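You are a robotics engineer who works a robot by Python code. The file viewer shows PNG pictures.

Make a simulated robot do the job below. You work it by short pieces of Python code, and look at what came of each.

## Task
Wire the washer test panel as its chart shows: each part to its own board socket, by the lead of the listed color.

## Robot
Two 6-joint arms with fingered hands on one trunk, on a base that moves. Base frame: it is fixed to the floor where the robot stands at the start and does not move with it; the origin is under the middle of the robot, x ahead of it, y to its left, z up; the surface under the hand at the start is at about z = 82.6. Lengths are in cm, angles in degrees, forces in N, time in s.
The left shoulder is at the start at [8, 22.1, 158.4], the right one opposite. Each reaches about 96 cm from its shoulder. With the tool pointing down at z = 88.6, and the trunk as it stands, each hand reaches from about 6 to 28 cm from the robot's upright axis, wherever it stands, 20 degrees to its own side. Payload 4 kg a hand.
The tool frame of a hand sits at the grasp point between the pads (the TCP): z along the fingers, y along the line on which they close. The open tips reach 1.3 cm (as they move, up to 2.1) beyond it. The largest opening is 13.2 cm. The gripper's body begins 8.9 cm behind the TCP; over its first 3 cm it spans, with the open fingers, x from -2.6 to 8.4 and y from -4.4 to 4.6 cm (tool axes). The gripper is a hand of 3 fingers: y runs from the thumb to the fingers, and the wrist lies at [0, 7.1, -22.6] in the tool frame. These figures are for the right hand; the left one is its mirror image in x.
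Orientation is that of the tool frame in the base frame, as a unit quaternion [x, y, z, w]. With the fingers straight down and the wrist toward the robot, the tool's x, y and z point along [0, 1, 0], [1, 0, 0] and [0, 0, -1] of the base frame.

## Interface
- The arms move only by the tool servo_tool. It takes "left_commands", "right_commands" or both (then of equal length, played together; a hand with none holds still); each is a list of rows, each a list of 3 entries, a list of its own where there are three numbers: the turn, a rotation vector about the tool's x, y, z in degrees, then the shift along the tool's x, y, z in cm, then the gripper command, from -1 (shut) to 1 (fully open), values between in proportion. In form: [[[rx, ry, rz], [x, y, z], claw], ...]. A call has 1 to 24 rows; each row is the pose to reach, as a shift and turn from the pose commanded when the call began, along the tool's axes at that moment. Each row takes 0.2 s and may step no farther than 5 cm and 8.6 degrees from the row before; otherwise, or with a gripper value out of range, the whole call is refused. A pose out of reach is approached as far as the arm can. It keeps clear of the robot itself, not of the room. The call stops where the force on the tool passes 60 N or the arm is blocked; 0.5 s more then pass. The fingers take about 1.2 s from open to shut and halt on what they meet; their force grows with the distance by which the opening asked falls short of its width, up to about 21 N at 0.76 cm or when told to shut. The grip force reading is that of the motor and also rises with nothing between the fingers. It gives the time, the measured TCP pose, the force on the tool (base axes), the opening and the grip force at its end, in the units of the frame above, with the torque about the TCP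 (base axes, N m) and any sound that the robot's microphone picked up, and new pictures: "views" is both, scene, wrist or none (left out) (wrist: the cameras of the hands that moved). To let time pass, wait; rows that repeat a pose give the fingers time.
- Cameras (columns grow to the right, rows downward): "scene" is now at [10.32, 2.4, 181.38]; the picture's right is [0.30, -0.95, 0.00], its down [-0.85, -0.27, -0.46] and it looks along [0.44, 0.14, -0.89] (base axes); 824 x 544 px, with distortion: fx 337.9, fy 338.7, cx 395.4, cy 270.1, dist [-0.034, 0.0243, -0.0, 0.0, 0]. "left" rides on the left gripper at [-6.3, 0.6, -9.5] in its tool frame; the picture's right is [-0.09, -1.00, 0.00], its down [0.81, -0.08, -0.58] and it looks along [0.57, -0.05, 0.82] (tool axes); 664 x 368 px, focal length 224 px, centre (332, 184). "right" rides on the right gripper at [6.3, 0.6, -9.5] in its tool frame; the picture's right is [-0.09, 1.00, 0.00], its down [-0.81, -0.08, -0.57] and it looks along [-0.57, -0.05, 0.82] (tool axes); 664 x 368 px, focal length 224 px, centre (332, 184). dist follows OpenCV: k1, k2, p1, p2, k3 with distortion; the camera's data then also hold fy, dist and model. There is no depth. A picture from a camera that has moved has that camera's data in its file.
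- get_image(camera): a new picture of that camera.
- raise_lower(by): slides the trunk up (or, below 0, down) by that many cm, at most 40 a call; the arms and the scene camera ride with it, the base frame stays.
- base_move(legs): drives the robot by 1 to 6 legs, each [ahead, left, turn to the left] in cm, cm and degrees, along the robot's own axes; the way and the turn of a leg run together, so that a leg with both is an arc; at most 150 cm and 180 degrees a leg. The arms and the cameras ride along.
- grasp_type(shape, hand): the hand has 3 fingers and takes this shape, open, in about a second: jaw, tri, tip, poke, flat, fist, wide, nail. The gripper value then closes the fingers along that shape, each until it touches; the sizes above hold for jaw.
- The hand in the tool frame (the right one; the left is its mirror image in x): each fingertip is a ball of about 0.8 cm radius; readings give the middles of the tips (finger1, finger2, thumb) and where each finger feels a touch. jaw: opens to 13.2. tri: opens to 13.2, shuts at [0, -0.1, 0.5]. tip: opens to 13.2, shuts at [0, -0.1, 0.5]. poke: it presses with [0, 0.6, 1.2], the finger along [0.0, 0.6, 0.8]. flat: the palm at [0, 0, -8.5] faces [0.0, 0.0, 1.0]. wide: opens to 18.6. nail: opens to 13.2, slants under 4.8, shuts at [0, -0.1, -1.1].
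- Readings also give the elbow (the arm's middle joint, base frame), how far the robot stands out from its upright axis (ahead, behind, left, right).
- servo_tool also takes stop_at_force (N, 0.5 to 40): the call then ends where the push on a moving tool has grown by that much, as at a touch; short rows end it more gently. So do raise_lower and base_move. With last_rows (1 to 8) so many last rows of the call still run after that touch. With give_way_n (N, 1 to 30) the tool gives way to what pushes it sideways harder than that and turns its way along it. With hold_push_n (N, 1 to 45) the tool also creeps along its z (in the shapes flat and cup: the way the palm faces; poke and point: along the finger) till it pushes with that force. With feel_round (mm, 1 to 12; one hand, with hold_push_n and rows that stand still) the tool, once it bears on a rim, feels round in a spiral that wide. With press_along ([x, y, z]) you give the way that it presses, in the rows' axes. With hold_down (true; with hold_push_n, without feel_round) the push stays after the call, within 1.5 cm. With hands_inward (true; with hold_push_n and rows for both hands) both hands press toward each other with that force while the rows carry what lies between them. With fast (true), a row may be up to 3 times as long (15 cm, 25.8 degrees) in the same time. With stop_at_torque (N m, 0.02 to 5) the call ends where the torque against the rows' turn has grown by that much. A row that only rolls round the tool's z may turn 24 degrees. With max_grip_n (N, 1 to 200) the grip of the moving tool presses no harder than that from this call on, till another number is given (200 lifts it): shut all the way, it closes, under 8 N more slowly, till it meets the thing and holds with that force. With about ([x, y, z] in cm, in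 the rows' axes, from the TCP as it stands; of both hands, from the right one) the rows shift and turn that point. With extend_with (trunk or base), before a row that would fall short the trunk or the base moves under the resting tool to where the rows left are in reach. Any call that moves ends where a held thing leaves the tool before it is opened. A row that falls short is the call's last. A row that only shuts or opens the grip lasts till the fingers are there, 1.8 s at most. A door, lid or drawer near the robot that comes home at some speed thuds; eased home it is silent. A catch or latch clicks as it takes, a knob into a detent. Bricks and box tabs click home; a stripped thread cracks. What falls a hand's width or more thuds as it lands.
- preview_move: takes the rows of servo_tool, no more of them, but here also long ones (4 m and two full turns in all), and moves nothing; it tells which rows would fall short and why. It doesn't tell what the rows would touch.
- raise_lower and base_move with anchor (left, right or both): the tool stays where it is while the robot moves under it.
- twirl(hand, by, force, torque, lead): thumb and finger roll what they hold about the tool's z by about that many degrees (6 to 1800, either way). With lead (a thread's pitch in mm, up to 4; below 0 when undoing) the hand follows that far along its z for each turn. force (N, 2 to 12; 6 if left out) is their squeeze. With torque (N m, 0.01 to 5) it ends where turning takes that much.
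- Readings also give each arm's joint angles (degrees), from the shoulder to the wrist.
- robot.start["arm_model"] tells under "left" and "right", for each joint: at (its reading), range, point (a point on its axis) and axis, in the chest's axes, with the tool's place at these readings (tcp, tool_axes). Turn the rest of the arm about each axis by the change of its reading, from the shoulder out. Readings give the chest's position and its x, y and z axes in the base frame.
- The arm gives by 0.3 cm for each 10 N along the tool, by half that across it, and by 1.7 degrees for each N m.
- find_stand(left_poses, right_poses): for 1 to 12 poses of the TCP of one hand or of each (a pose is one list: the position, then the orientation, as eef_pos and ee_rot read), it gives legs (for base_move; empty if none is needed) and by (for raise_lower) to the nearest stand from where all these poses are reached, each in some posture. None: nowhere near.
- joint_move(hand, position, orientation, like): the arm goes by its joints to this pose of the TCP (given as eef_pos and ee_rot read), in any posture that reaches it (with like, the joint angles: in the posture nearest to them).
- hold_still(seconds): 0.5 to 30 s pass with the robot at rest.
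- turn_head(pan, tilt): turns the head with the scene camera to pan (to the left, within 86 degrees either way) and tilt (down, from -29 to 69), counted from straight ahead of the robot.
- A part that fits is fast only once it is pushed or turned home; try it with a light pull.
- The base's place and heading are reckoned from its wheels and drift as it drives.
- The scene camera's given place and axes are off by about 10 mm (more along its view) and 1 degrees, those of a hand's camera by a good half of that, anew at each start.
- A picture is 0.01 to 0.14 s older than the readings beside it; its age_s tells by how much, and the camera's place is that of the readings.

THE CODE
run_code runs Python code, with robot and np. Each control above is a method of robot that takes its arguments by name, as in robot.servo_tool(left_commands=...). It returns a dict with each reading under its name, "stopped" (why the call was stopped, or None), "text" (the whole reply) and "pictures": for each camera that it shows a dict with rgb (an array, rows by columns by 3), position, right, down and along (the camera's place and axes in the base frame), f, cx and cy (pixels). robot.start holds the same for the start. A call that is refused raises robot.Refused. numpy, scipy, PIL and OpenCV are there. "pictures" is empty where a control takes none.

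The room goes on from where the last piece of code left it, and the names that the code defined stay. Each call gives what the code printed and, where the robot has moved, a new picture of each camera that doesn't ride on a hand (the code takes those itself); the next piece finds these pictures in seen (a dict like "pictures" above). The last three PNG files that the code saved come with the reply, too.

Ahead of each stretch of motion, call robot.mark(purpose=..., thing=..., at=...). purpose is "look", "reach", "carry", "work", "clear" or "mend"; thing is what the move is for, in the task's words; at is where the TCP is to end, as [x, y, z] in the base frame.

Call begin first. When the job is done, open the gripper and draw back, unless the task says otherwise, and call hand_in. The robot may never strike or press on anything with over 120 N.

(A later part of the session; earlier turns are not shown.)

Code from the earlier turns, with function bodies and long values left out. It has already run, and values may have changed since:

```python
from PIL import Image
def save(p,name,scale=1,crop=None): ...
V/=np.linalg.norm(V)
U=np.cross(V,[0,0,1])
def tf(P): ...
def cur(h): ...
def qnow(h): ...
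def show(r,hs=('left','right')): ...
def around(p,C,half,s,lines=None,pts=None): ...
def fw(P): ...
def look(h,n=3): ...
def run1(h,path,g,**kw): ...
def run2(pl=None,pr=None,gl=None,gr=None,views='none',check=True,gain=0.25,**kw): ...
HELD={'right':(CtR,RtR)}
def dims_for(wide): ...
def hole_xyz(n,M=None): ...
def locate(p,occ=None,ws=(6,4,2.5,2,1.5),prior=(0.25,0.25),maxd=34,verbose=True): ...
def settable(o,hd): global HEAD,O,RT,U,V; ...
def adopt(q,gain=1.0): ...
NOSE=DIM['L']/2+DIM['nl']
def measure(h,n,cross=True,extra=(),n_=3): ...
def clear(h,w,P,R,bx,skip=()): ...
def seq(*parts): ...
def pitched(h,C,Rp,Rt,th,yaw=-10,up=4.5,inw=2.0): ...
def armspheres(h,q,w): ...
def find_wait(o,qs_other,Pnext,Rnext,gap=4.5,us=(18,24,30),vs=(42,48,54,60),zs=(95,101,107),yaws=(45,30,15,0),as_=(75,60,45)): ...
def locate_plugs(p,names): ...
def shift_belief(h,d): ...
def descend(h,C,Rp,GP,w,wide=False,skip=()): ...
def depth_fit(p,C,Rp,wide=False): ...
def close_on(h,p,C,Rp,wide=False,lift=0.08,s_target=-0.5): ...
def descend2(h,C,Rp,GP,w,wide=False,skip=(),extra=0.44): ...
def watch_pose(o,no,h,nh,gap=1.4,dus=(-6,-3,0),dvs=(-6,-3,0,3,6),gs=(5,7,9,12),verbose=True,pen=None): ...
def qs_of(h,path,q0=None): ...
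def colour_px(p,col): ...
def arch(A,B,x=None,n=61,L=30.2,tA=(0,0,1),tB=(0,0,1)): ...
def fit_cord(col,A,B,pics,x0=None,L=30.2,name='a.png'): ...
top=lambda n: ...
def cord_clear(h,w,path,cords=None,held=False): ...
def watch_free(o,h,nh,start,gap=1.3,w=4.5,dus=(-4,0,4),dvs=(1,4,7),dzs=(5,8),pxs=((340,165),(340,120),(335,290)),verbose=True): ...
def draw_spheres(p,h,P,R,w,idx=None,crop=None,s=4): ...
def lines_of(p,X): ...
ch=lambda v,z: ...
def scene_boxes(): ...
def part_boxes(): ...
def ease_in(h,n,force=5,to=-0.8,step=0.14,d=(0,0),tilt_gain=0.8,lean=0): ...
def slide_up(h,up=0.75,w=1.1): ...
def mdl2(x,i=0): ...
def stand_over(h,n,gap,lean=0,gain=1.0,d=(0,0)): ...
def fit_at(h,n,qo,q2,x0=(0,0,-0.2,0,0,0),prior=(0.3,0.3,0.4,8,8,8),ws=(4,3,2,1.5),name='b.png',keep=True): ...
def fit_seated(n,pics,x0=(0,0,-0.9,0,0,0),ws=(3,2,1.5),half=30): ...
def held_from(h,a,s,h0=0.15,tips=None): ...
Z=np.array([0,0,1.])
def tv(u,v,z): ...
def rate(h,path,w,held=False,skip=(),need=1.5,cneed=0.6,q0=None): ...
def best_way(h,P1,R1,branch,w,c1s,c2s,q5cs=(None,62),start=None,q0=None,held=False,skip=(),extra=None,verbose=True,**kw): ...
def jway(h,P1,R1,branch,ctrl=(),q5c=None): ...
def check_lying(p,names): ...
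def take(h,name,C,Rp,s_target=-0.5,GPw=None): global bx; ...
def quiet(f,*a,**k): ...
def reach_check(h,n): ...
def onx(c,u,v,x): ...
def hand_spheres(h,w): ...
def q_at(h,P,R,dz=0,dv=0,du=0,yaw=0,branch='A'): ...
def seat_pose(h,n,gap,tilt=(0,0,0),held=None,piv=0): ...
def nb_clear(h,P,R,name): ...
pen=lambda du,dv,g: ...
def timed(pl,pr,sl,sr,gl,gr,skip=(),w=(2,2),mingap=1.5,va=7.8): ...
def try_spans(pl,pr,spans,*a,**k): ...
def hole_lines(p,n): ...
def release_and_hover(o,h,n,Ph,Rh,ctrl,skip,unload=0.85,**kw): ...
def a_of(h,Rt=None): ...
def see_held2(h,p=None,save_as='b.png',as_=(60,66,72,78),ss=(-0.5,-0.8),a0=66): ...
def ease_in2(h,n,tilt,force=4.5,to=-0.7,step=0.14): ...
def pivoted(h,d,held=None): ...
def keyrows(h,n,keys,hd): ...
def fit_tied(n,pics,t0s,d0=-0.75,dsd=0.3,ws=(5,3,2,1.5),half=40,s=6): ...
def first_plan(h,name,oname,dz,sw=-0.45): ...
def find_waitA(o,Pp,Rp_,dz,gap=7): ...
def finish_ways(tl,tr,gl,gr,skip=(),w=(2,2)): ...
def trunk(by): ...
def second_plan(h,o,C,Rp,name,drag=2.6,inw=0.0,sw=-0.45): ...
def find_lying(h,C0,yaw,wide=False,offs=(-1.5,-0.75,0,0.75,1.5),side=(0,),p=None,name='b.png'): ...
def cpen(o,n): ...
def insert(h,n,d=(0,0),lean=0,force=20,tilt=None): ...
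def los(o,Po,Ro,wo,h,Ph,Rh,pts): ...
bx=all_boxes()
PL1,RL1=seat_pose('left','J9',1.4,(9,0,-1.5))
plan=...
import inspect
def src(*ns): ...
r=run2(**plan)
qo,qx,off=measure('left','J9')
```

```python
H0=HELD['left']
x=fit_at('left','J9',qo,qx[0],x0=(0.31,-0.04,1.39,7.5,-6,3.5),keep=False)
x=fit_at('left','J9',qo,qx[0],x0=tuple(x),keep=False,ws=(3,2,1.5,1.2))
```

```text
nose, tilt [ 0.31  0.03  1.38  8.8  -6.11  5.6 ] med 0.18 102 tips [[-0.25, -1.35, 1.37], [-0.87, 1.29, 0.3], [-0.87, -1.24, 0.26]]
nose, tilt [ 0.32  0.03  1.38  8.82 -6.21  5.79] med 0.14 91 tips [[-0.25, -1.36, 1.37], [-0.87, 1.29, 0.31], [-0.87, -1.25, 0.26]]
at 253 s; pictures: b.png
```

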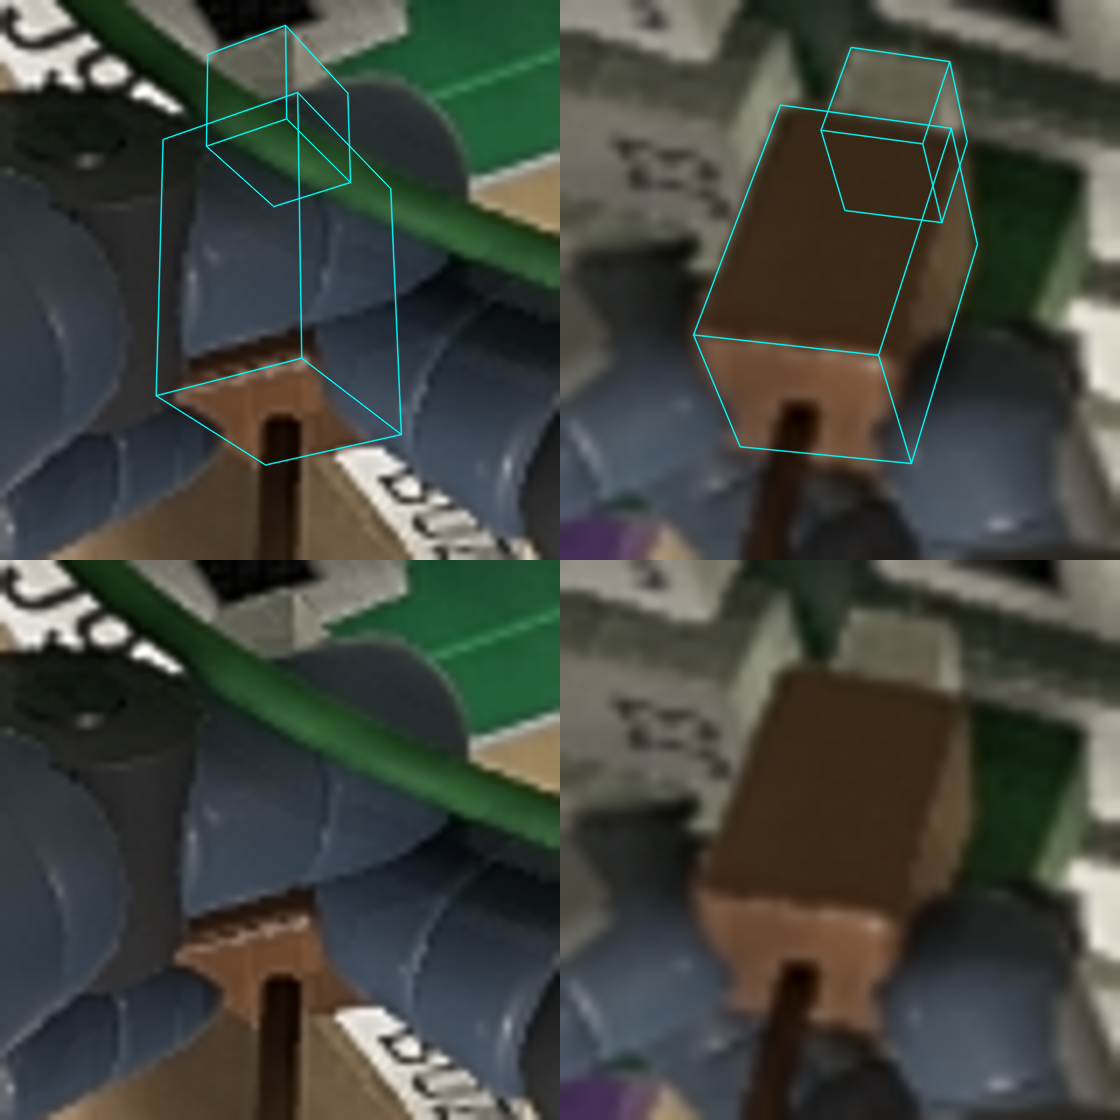

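```python
x=fit_at('left','J9',qo,qx[0],x0=tuple(x),keep=True,ws=(1.5,1.2),name=None)
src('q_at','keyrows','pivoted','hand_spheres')
for t in [(0,0,0),(4,0,0),(6,0,0),(8,0,0),(9,0,0),(10,0,0),(8,-2,0),(8,-2,2),(8,0,2),(9,-2,2),(8,0,-2),(8,2,0)]:
    P,R=seat_pose('left','J9',-0.85,t); P2,R2=seat_pose('left','J9',0.3,t)
    print(t,nb_clear('left',P,R,'plJ8'),clear('left',0.8,P,R,bx,skip=('J9',)),np.round(q_at('left',P,R),1),np.round(q_at('left',P2,R2),1)[-1])
```

```text
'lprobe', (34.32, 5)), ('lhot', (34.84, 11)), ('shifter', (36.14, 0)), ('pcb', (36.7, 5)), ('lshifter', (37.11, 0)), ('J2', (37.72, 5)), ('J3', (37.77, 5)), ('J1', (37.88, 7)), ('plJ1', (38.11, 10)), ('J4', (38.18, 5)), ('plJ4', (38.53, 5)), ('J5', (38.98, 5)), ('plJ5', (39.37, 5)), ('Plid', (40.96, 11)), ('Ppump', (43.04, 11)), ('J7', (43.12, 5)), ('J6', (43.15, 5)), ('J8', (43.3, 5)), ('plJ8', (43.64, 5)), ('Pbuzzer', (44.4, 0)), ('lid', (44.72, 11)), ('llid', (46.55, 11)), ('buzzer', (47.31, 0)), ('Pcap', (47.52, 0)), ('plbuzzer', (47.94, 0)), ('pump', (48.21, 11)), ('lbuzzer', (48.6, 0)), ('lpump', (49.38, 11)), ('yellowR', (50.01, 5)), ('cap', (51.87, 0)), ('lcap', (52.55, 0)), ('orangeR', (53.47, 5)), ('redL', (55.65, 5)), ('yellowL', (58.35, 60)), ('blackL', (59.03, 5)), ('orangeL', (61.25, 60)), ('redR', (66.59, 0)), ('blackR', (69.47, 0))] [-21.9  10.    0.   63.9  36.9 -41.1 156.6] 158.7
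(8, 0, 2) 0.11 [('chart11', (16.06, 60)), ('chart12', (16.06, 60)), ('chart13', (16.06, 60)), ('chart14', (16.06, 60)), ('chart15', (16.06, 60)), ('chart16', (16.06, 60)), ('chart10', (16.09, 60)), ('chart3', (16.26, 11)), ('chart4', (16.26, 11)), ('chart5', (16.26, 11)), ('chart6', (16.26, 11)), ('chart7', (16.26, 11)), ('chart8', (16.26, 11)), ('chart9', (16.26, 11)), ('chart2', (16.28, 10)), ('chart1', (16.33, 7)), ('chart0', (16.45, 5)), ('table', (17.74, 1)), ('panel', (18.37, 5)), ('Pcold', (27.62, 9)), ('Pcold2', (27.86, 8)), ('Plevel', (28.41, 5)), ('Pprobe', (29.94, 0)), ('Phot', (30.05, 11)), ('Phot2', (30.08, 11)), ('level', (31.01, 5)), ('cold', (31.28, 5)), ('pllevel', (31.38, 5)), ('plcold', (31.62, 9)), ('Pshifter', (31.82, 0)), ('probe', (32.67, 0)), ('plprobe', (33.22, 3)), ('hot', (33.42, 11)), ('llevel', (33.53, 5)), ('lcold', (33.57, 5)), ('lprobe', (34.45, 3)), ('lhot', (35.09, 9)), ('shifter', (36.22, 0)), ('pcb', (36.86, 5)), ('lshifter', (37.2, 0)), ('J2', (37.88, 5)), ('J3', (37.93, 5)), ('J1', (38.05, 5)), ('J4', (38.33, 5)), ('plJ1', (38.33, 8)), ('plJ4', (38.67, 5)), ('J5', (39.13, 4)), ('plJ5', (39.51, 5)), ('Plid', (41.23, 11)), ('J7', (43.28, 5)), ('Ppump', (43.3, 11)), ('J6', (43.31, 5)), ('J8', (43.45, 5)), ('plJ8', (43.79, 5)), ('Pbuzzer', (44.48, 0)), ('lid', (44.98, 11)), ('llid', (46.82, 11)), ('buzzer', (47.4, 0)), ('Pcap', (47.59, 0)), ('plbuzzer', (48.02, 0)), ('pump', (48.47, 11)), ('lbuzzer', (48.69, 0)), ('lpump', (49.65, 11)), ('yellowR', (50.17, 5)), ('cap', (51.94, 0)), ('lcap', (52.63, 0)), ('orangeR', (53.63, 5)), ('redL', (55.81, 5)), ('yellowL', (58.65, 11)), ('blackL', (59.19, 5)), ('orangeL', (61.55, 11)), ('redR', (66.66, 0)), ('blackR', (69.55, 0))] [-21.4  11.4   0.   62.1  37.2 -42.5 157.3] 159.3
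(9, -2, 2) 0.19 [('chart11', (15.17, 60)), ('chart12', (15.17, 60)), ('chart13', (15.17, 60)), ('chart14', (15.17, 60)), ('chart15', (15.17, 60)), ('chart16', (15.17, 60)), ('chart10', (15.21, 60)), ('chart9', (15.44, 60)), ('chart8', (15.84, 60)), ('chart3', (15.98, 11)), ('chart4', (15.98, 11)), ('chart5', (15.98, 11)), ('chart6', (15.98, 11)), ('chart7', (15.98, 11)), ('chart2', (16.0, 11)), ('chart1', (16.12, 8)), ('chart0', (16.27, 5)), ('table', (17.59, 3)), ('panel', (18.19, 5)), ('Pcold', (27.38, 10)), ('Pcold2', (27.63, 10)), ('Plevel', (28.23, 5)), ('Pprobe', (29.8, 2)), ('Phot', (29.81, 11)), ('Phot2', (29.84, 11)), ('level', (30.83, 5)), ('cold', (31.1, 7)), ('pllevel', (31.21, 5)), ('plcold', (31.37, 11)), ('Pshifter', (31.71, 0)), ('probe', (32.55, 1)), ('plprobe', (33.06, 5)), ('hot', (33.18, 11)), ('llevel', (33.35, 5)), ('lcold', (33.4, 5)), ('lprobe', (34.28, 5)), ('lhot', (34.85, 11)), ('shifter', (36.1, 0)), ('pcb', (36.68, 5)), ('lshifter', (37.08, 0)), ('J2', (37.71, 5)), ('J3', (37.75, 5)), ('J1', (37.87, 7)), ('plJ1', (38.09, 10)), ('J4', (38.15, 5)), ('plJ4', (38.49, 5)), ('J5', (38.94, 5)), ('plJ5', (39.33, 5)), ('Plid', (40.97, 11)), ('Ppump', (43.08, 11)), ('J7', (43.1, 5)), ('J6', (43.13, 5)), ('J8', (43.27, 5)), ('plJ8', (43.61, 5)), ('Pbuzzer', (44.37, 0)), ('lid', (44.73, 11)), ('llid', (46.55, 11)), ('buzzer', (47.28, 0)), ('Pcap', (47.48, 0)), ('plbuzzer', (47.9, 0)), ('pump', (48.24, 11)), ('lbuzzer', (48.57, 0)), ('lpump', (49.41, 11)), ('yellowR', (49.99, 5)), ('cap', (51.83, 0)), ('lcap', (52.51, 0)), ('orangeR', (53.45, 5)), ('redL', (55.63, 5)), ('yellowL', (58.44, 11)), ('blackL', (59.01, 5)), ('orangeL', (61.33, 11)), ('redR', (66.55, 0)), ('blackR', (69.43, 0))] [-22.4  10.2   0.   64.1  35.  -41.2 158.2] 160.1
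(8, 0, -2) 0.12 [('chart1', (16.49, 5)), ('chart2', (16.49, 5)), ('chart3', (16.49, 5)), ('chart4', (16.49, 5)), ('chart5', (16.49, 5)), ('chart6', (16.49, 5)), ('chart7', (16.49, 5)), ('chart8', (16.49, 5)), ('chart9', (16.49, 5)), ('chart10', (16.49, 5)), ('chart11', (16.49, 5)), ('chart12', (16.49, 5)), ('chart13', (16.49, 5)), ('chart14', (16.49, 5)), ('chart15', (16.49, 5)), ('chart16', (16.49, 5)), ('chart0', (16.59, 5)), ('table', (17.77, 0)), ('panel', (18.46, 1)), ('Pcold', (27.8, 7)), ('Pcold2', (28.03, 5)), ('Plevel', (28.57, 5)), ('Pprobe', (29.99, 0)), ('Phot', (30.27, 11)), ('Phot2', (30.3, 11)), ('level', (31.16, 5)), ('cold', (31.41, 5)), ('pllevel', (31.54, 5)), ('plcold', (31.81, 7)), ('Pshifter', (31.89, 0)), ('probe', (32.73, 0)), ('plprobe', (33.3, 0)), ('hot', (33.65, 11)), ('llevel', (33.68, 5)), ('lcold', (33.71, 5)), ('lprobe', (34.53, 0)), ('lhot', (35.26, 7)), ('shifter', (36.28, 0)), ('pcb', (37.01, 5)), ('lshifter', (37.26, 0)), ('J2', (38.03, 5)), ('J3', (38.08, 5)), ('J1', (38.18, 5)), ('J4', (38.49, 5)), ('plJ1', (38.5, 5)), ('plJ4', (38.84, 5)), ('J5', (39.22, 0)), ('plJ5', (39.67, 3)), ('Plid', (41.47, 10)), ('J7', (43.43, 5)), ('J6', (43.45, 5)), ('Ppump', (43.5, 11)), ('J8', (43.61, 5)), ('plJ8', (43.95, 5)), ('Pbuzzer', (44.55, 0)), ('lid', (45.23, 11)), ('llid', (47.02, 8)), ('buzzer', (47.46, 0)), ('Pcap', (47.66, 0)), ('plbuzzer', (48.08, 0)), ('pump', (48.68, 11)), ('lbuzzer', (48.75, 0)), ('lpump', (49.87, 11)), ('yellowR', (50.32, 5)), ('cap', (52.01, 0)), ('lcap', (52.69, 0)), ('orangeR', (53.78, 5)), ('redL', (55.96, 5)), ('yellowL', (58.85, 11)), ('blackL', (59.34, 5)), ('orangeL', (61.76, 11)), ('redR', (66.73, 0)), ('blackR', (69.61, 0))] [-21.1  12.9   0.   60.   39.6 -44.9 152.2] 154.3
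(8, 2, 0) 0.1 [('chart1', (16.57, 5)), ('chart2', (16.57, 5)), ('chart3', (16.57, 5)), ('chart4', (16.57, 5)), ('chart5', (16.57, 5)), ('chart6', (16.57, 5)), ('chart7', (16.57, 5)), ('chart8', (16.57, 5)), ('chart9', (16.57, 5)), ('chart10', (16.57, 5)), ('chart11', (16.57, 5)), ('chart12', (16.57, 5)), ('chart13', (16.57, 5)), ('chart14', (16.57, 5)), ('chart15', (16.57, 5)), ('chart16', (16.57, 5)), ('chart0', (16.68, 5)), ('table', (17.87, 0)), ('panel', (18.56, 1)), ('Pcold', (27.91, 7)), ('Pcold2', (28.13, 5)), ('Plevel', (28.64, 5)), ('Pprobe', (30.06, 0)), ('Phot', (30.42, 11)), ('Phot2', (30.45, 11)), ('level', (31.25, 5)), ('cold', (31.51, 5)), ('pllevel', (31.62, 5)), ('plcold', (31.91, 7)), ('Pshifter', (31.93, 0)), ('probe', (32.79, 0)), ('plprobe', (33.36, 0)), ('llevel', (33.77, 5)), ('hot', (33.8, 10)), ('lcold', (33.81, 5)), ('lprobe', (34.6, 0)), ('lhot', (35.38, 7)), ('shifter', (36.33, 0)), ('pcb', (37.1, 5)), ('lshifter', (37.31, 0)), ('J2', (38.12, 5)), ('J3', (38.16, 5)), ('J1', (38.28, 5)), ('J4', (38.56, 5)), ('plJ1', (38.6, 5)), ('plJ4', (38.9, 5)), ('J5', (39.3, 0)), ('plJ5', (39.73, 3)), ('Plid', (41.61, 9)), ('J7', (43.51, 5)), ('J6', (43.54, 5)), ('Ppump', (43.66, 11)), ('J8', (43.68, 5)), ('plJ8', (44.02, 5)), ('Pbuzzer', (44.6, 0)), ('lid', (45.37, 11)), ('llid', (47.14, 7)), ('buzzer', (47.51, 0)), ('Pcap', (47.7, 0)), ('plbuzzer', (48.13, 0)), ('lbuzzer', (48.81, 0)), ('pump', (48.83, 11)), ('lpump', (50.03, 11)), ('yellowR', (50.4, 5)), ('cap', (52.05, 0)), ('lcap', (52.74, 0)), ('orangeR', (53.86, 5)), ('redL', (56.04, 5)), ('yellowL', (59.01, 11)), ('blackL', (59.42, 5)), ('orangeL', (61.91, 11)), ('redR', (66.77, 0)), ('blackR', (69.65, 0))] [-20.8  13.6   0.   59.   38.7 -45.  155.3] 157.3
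at 253 s; pictures: none, as the robot has not moved
```

```python
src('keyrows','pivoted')
def cl3(h,P,R,skip=(),w=0.8,k=3): return [(a,float(b[0])) for a,b in clear(h,w,tf(P),RT.T@R,bx,skip=skip)[:k]]
for t in [(6,0,0),(8,0,0),(9,0,0),(10,0,0),(11,0,0),(10,-2,0),(10,-3,2),(9,-4,0)]:
    P,R=seat_pose('left','J9',-0.85,t); P2,R2=seat_pose('left','J9',0.3,t)
    print(t,nb_clear('left',P,R,'plJ8'),cl3('left',P,R),np.round(q_at('left',P,R),1)[-1],np.round(q_at('left',P2,R2),1)[-1])
for t in [(0,0,0),(3,0,0),(5,0,0),(6,0,0)]:
  for pv in (5,8,10):
    hd=pivoted('left',pv); P,R=seat_pose('left','J9',-0.85,t,hd)
    print(t,pv,nb_clear('left',P,R,'plJ8'),np.round(q_at('left',P,R),1)[-1])
```

```text
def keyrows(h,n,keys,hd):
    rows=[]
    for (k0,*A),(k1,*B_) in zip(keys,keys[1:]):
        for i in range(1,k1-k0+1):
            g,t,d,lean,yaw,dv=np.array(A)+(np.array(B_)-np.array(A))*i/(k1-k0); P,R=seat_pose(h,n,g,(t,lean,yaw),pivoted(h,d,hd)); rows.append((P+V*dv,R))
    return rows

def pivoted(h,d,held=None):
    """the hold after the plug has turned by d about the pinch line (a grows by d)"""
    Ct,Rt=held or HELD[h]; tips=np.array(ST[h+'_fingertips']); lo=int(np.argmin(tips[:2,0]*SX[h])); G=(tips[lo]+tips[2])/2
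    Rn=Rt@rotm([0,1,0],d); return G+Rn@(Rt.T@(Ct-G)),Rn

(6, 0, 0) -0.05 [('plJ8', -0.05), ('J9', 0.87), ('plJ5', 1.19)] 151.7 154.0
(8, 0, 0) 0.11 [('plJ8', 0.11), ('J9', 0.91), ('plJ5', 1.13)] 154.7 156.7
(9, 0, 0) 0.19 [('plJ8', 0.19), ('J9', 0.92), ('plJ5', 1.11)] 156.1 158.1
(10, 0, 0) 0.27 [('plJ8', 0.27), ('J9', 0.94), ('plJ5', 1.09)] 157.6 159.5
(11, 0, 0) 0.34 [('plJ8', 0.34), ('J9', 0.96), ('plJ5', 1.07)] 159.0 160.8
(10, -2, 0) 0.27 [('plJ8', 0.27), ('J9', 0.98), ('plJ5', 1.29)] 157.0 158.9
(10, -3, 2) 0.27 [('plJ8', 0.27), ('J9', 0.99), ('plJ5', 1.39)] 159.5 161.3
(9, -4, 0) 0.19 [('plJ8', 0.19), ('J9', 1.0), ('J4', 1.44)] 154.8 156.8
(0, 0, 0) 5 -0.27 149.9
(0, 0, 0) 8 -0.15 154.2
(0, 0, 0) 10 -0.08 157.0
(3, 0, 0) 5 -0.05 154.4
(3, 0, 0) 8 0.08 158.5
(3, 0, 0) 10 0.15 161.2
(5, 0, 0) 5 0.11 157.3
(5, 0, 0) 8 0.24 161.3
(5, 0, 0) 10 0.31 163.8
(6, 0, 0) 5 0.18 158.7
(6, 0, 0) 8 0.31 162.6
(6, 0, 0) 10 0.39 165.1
at 253 s; pictures: none, as the robot has not moved
```

```python
robot.mark(purpose='work',thing='brown plug into J9 socket',at=[float(x) for x in seat_pose('left','J9',-0.85,(10,0,0))[0]])
r=ease_in2('left','J9',(10,-1,1))
qo,qx,off=measure('left','J9')
x=fit_at('left','J9',qo,qx[0],x0=tuple(off)+(10,-1,1),keep=False)
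print(nb_clear('left',*cur('left'),'plJ8'))
```

```text
rows 11 | stopped in row 10 (lef F [-0.6, 0.2, 0.8] heard None touch [None, [0.9, 1.08, 0.49], [0.12, -0.19, 0.17]]
Traceback (most recent call last):
  File "code60", line 9, in measure
    fuse(h,qo,qx+list(extra)); off=nose_off(h,n); return qo,qx,off
    ~~~~^^^^^^^^^^^^^^^^^^^^^
  File "code59", line 25, in fuse
    s=least_squares(res,x+1e-4); x=s.x
  File "code59", line 21, in res
    Ct,Rt=pose(x); o=[held_res(h,Ct,Rt,qo['tips'],D)*0.7,x/[0.5,0.5,0.5,15,15,15,0.015,kh_sd]]
                      ~~~~~~~~^^^^^^^^^^^^^^^^^^^^^^
  File "code47", line 40, in held_res
    return np.array([(f[1]+t[1])/2/0.05,(f[0]-t[0])/0.14,(f[2]-t[2])/0.14,((f[2]+t[2])/2-H0[h])/0.12])
                                                                                         ~~^^^
TypeError: tuple indices must be integers or slices, not str
at 255 s; pictures: scene
```

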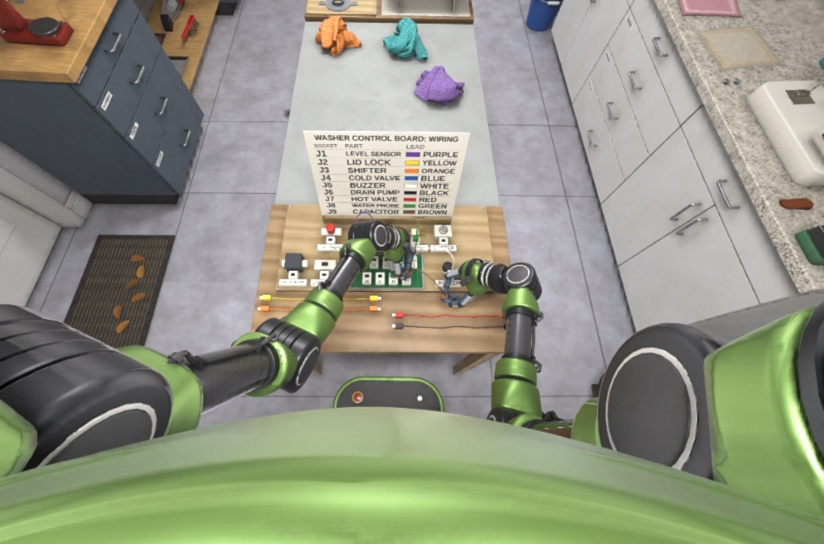

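```python
H0={'left':0.25,'right':0.2}
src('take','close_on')
qo,qx,off=measure('left','J9')
x=fit_at('left','J9',qo,qx[0],x0=tuple(off)+(10,-1,1),keep=False)
print(nb_clear('left',*cur('left'),'plJ8'))
```

```text
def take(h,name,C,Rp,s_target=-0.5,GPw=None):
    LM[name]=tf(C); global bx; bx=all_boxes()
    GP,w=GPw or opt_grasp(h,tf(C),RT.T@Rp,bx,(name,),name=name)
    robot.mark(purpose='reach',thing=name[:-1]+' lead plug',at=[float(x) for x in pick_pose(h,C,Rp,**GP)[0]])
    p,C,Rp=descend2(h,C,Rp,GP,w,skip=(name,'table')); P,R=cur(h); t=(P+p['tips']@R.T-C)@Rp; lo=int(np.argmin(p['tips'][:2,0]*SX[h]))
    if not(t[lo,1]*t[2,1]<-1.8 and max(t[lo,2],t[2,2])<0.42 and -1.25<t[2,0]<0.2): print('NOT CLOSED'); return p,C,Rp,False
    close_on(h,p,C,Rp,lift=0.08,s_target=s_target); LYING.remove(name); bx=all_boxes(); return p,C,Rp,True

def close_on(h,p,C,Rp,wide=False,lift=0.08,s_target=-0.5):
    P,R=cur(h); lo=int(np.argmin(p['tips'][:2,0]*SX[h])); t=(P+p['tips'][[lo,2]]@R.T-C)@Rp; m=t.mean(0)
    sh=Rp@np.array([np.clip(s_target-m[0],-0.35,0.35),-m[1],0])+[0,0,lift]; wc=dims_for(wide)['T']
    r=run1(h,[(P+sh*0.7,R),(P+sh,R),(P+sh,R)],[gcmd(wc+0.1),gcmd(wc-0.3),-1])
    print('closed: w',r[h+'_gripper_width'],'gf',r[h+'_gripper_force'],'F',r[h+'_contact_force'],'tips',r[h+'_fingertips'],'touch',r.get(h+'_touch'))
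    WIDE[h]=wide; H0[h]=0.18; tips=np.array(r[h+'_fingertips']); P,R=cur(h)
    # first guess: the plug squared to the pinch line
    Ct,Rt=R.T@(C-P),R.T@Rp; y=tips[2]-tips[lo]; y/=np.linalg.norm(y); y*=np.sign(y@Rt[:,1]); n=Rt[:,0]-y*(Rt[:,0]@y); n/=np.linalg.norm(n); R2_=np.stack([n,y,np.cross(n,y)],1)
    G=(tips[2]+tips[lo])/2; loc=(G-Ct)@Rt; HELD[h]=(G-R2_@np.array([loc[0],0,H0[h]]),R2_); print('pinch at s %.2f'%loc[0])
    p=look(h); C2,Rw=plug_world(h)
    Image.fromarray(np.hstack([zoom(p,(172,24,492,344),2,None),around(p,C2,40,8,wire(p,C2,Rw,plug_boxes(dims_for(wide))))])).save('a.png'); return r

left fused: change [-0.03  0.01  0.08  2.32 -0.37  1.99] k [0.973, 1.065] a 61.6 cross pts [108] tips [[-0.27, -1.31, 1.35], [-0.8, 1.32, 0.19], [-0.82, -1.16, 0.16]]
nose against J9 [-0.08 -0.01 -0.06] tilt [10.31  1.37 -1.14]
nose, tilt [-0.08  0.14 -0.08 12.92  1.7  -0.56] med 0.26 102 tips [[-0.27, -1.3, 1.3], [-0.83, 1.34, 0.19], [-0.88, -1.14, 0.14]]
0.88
at 255 s; pictures: a.png, b.png
```

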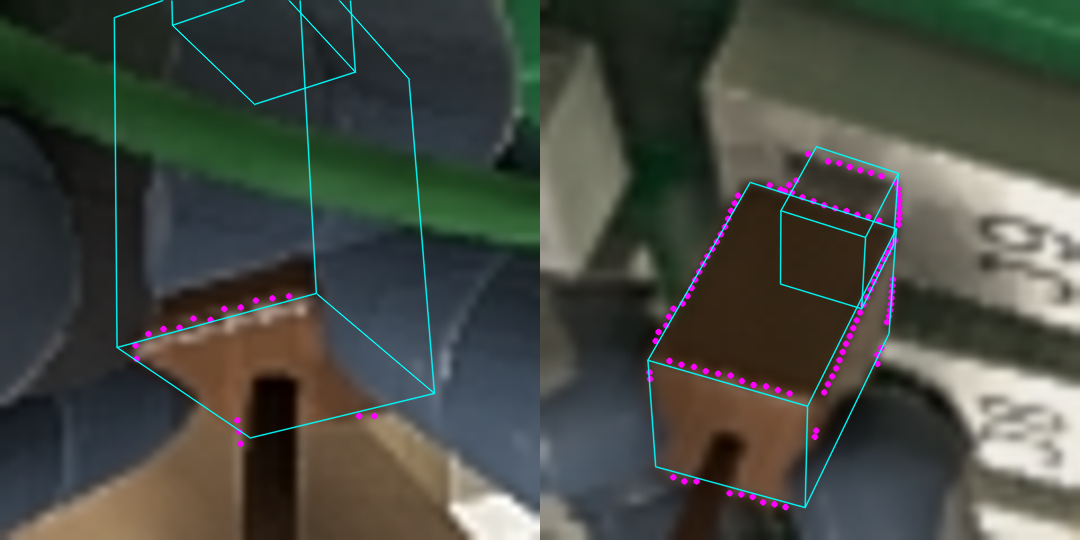

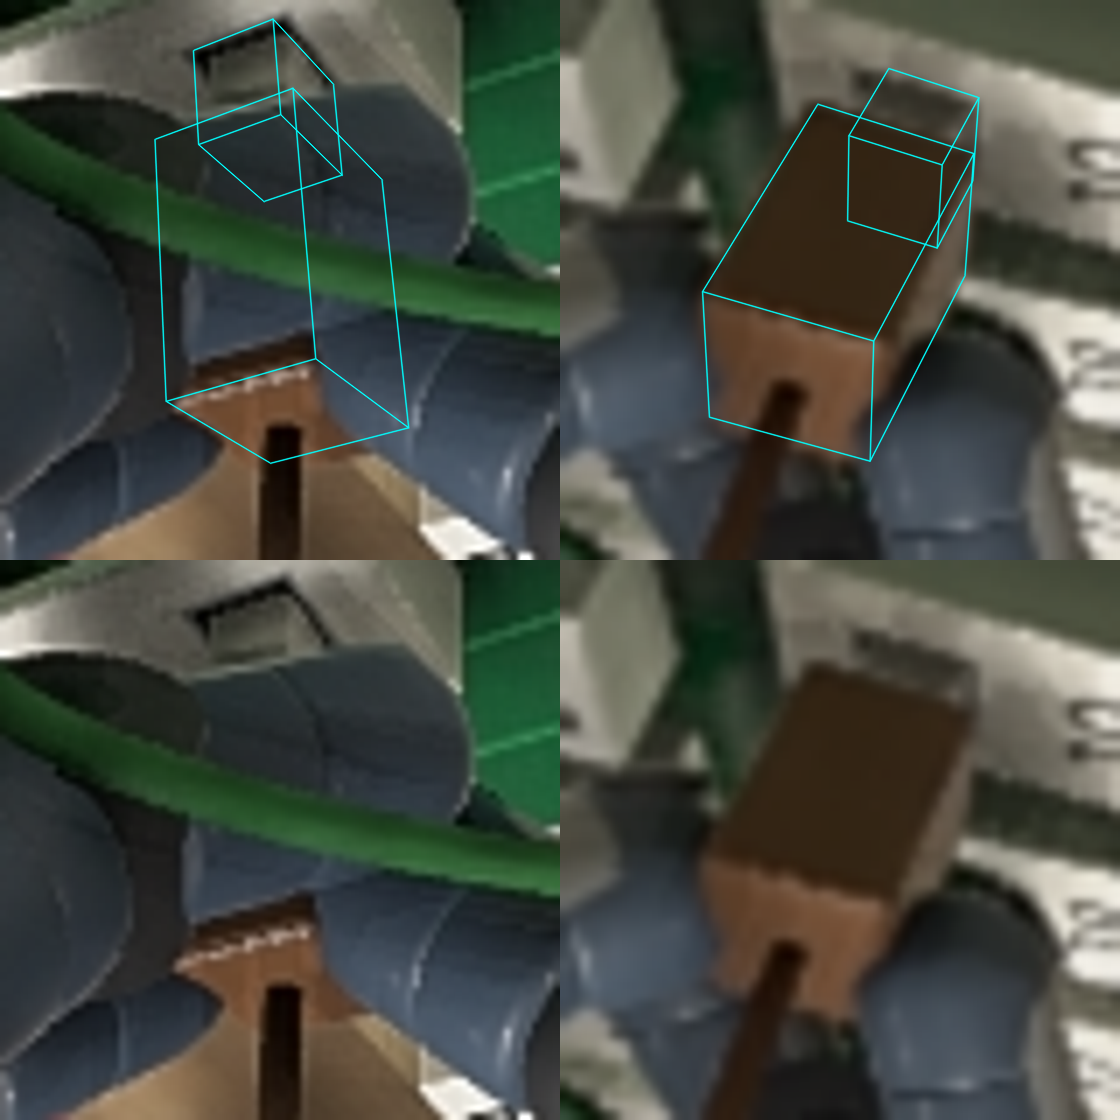

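```python
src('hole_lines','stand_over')
H_=fw(hole_xyz('J9'))
qo2=adopt(locate(look('left',6),verbose=False)); qx2=adopt(locate(look('right',6),verbose=False))
def br(im,g=1.6): return np.clip(255*(im/255.)**(1/g),0,255).astype(np.uint8)
Image.fromarray(np.vstack([np.hstack([br(around(qo2,H_,18,15,hole_lines(qo2,'J9'))),br(around(qx2,H_,13.5,20,hole_lines(qx2,'J9')))[:540,:540]]),np.hstack([br(around(qo2,H_,18,15)),br(around(qx2,H_,13.5,20))[:540,:540]])])).save('a.png')
print(tf(qo2['position']),tf(qx2['position']),hole_xyz('J9'))
```

```text
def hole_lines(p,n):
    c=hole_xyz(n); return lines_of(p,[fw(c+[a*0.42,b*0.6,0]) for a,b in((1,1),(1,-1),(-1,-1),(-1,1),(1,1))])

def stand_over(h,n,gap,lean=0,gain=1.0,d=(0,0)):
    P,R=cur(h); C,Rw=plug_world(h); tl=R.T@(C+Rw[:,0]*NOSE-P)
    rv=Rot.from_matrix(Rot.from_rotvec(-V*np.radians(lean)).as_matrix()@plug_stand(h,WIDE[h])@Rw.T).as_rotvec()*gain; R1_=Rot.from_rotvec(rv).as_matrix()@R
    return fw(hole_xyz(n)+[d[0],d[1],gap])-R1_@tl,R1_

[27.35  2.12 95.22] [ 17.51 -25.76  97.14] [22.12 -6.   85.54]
at 255 s; pictures: a.png
```

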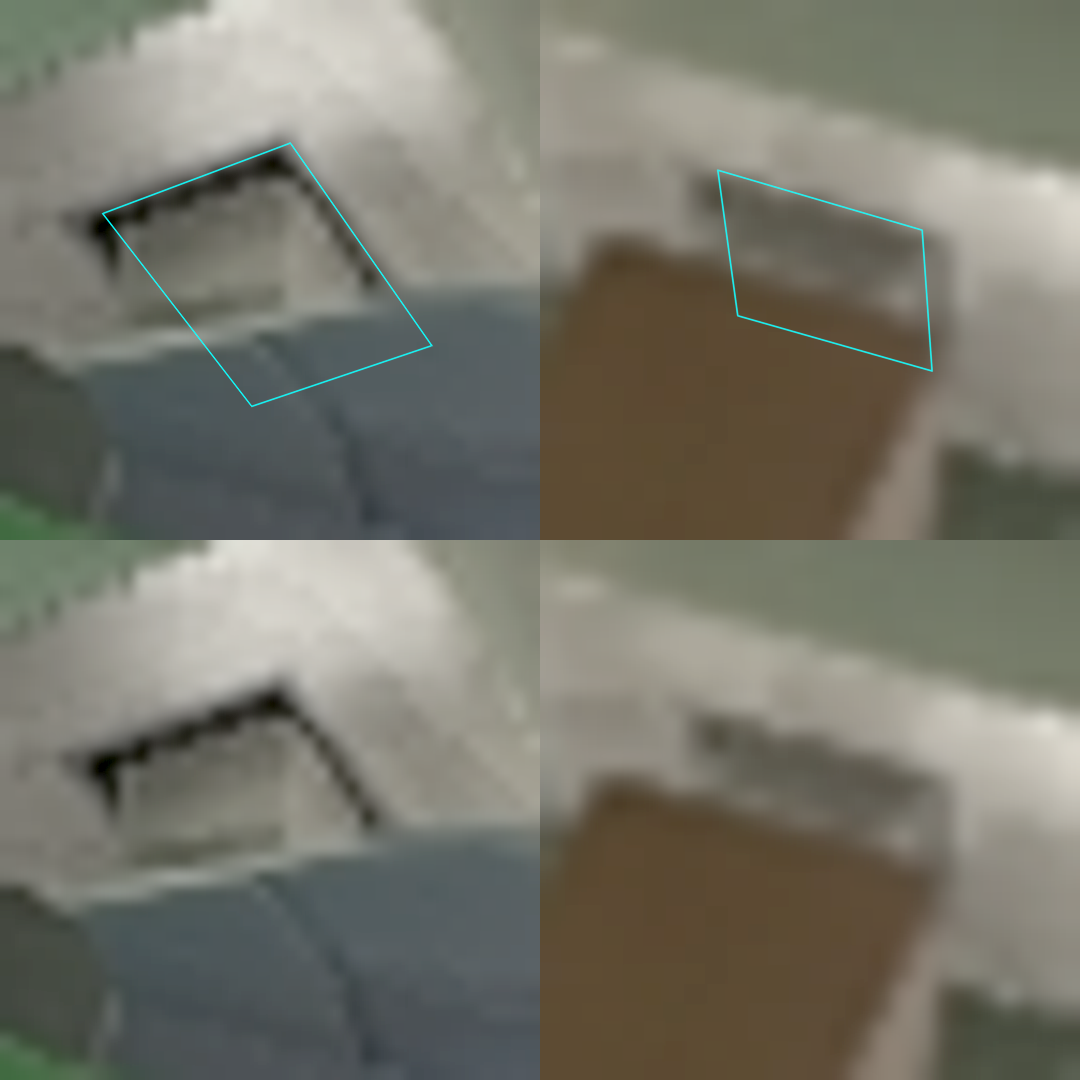

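```python
h='left';P,R=cur(h); sh=0.06*U+0.1*V
path=[(P+sh*0.5+Z*0.08,R),(P+sh+Z*0.04,R)]+[(P+sh-Z*0.13*i+V*0.008*i,R) for i in range(1,6)]
print([nb_clear(h,*p_,'plJ8') for p_ in path])
r=run1(h,path,-1,stop_at_force=5); print((r['stopped'] or '')[:30],r['left_contact_force'],r.get('heard'),r['left_touch'],tf(cur(h)[0])-tf(P))
qo,qx,off=measure('left','J9')
x=fit_at('left','J9',qo,qx[0],x0=tuple(off)+(10,-1,1),keep=False)
print(nb_clear('left',*cur('left'),'plJ8'))
```

```text
[0.91, 0.85, 0.72, 0.62, 0.52, 0.41, 0.31]
stopped in row 7 (left hand):  [-1.0, -0.6, 2.1] None [None, [0.9, 0.97, 0.58], [0.06, -0.12, 0.2]] [-0.07  0.12 -0.29]
left fused: change [-0.04  0.03 -0.05  0.55  5.12 -0.62] k [0.968, 1.048] a 66.6 cross pts [87] tips [[-0.33, -1.33, 1.38], [-0.79, 1.28, 0.15], [-0.78, -1.2, 0.15]]
nose against J9 [-0.08 -0.15 -0.12] tilt [ 5.15  0.9  -1.68]
nose, tilt [-0.08  0.09 -0.12 10.62  1.37 -1.9 ] med 0.22 98 tips [[-0.25, -1.3, 1.38], [-0.79, 1.3, 0.18], [-0.81, -1.17, 0.19]]
0.76
at 257 s; pictures: scene, a.png, b.png
```

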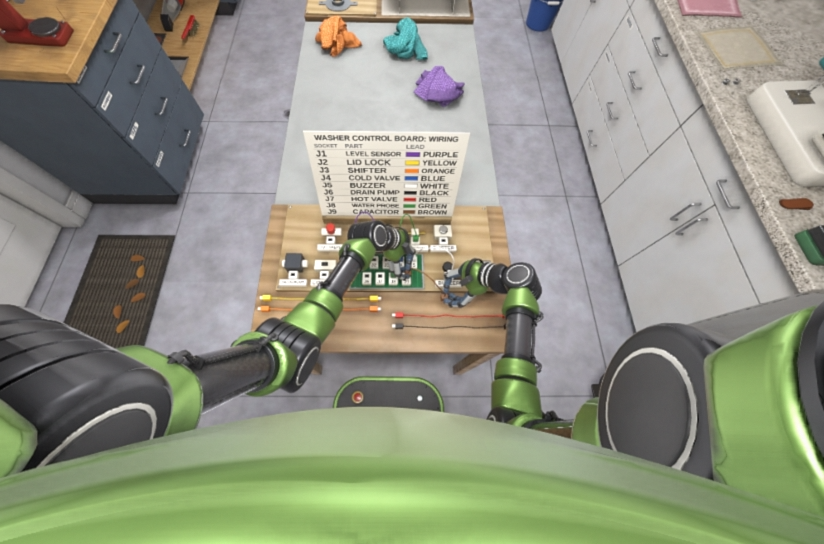

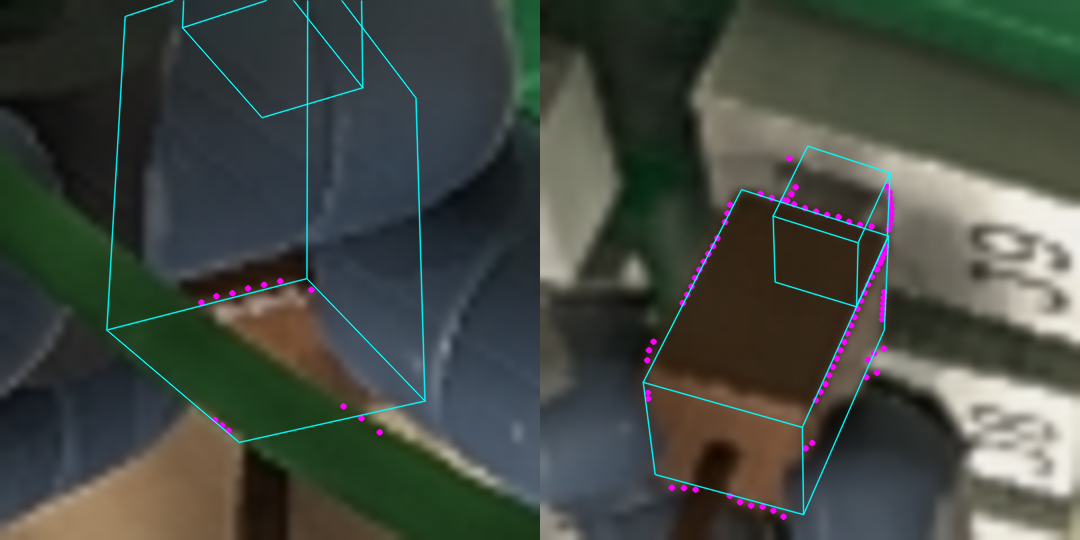

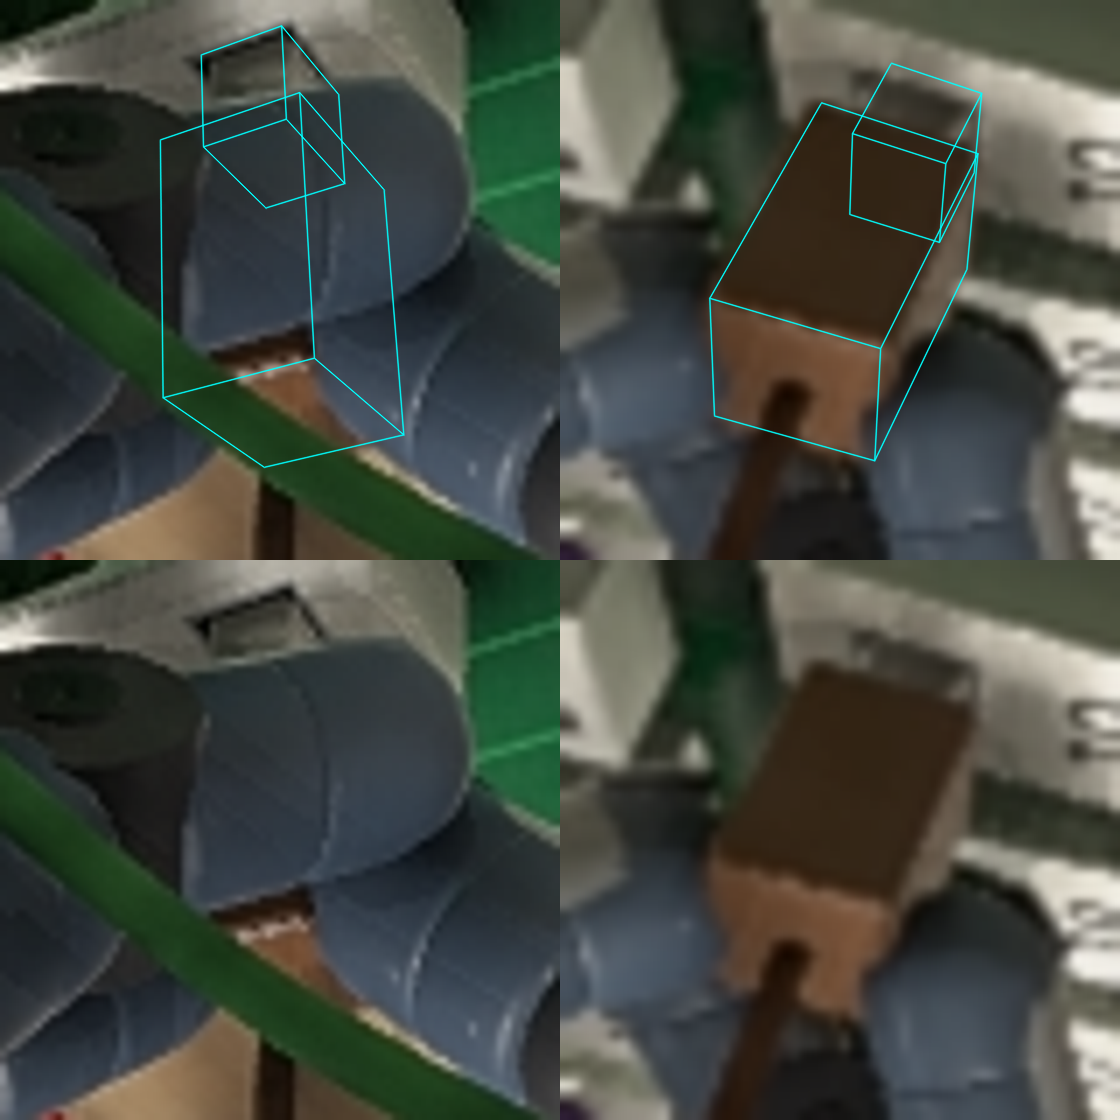

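```python
qo3=adopt(locate(look('left',6),verbose=False)); qx3=adopt(locate(look('right',6),verbose=False))
H_=fw(hole_xyz('J9'))
Image.fromarray(np.vstack([np.hstack([br(around(qo2,H_,18,15)),br(around(qx2,H_,13.5,20))[:540,:540]]),np.hstack([br(around(qo3,H_,18,15)),br(around(qx3,H_,13.5,20))[:540,:540]])])).save('a.png')
save(qo3,'b.png',2); save(qx3,'c.png',2)
print(tf(qo2['position']),tf(qo3['position']),tf(qo2['tcp'][0]),tf(qo3['tcp'][0]))
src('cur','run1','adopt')
```

```text
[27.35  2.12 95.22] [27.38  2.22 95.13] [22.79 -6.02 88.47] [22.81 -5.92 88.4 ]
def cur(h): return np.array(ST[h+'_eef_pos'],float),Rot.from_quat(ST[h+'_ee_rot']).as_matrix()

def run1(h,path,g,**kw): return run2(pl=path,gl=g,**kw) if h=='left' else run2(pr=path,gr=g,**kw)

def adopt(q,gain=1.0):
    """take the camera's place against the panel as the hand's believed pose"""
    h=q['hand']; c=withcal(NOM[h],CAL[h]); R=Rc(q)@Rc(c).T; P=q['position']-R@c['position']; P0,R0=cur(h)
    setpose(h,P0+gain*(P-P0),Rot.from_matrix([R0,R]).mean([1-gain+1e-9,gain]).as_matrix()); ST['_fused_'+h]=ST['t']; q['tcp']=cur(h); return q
at 257 s; pictures: a.png, b.png, c.png
```

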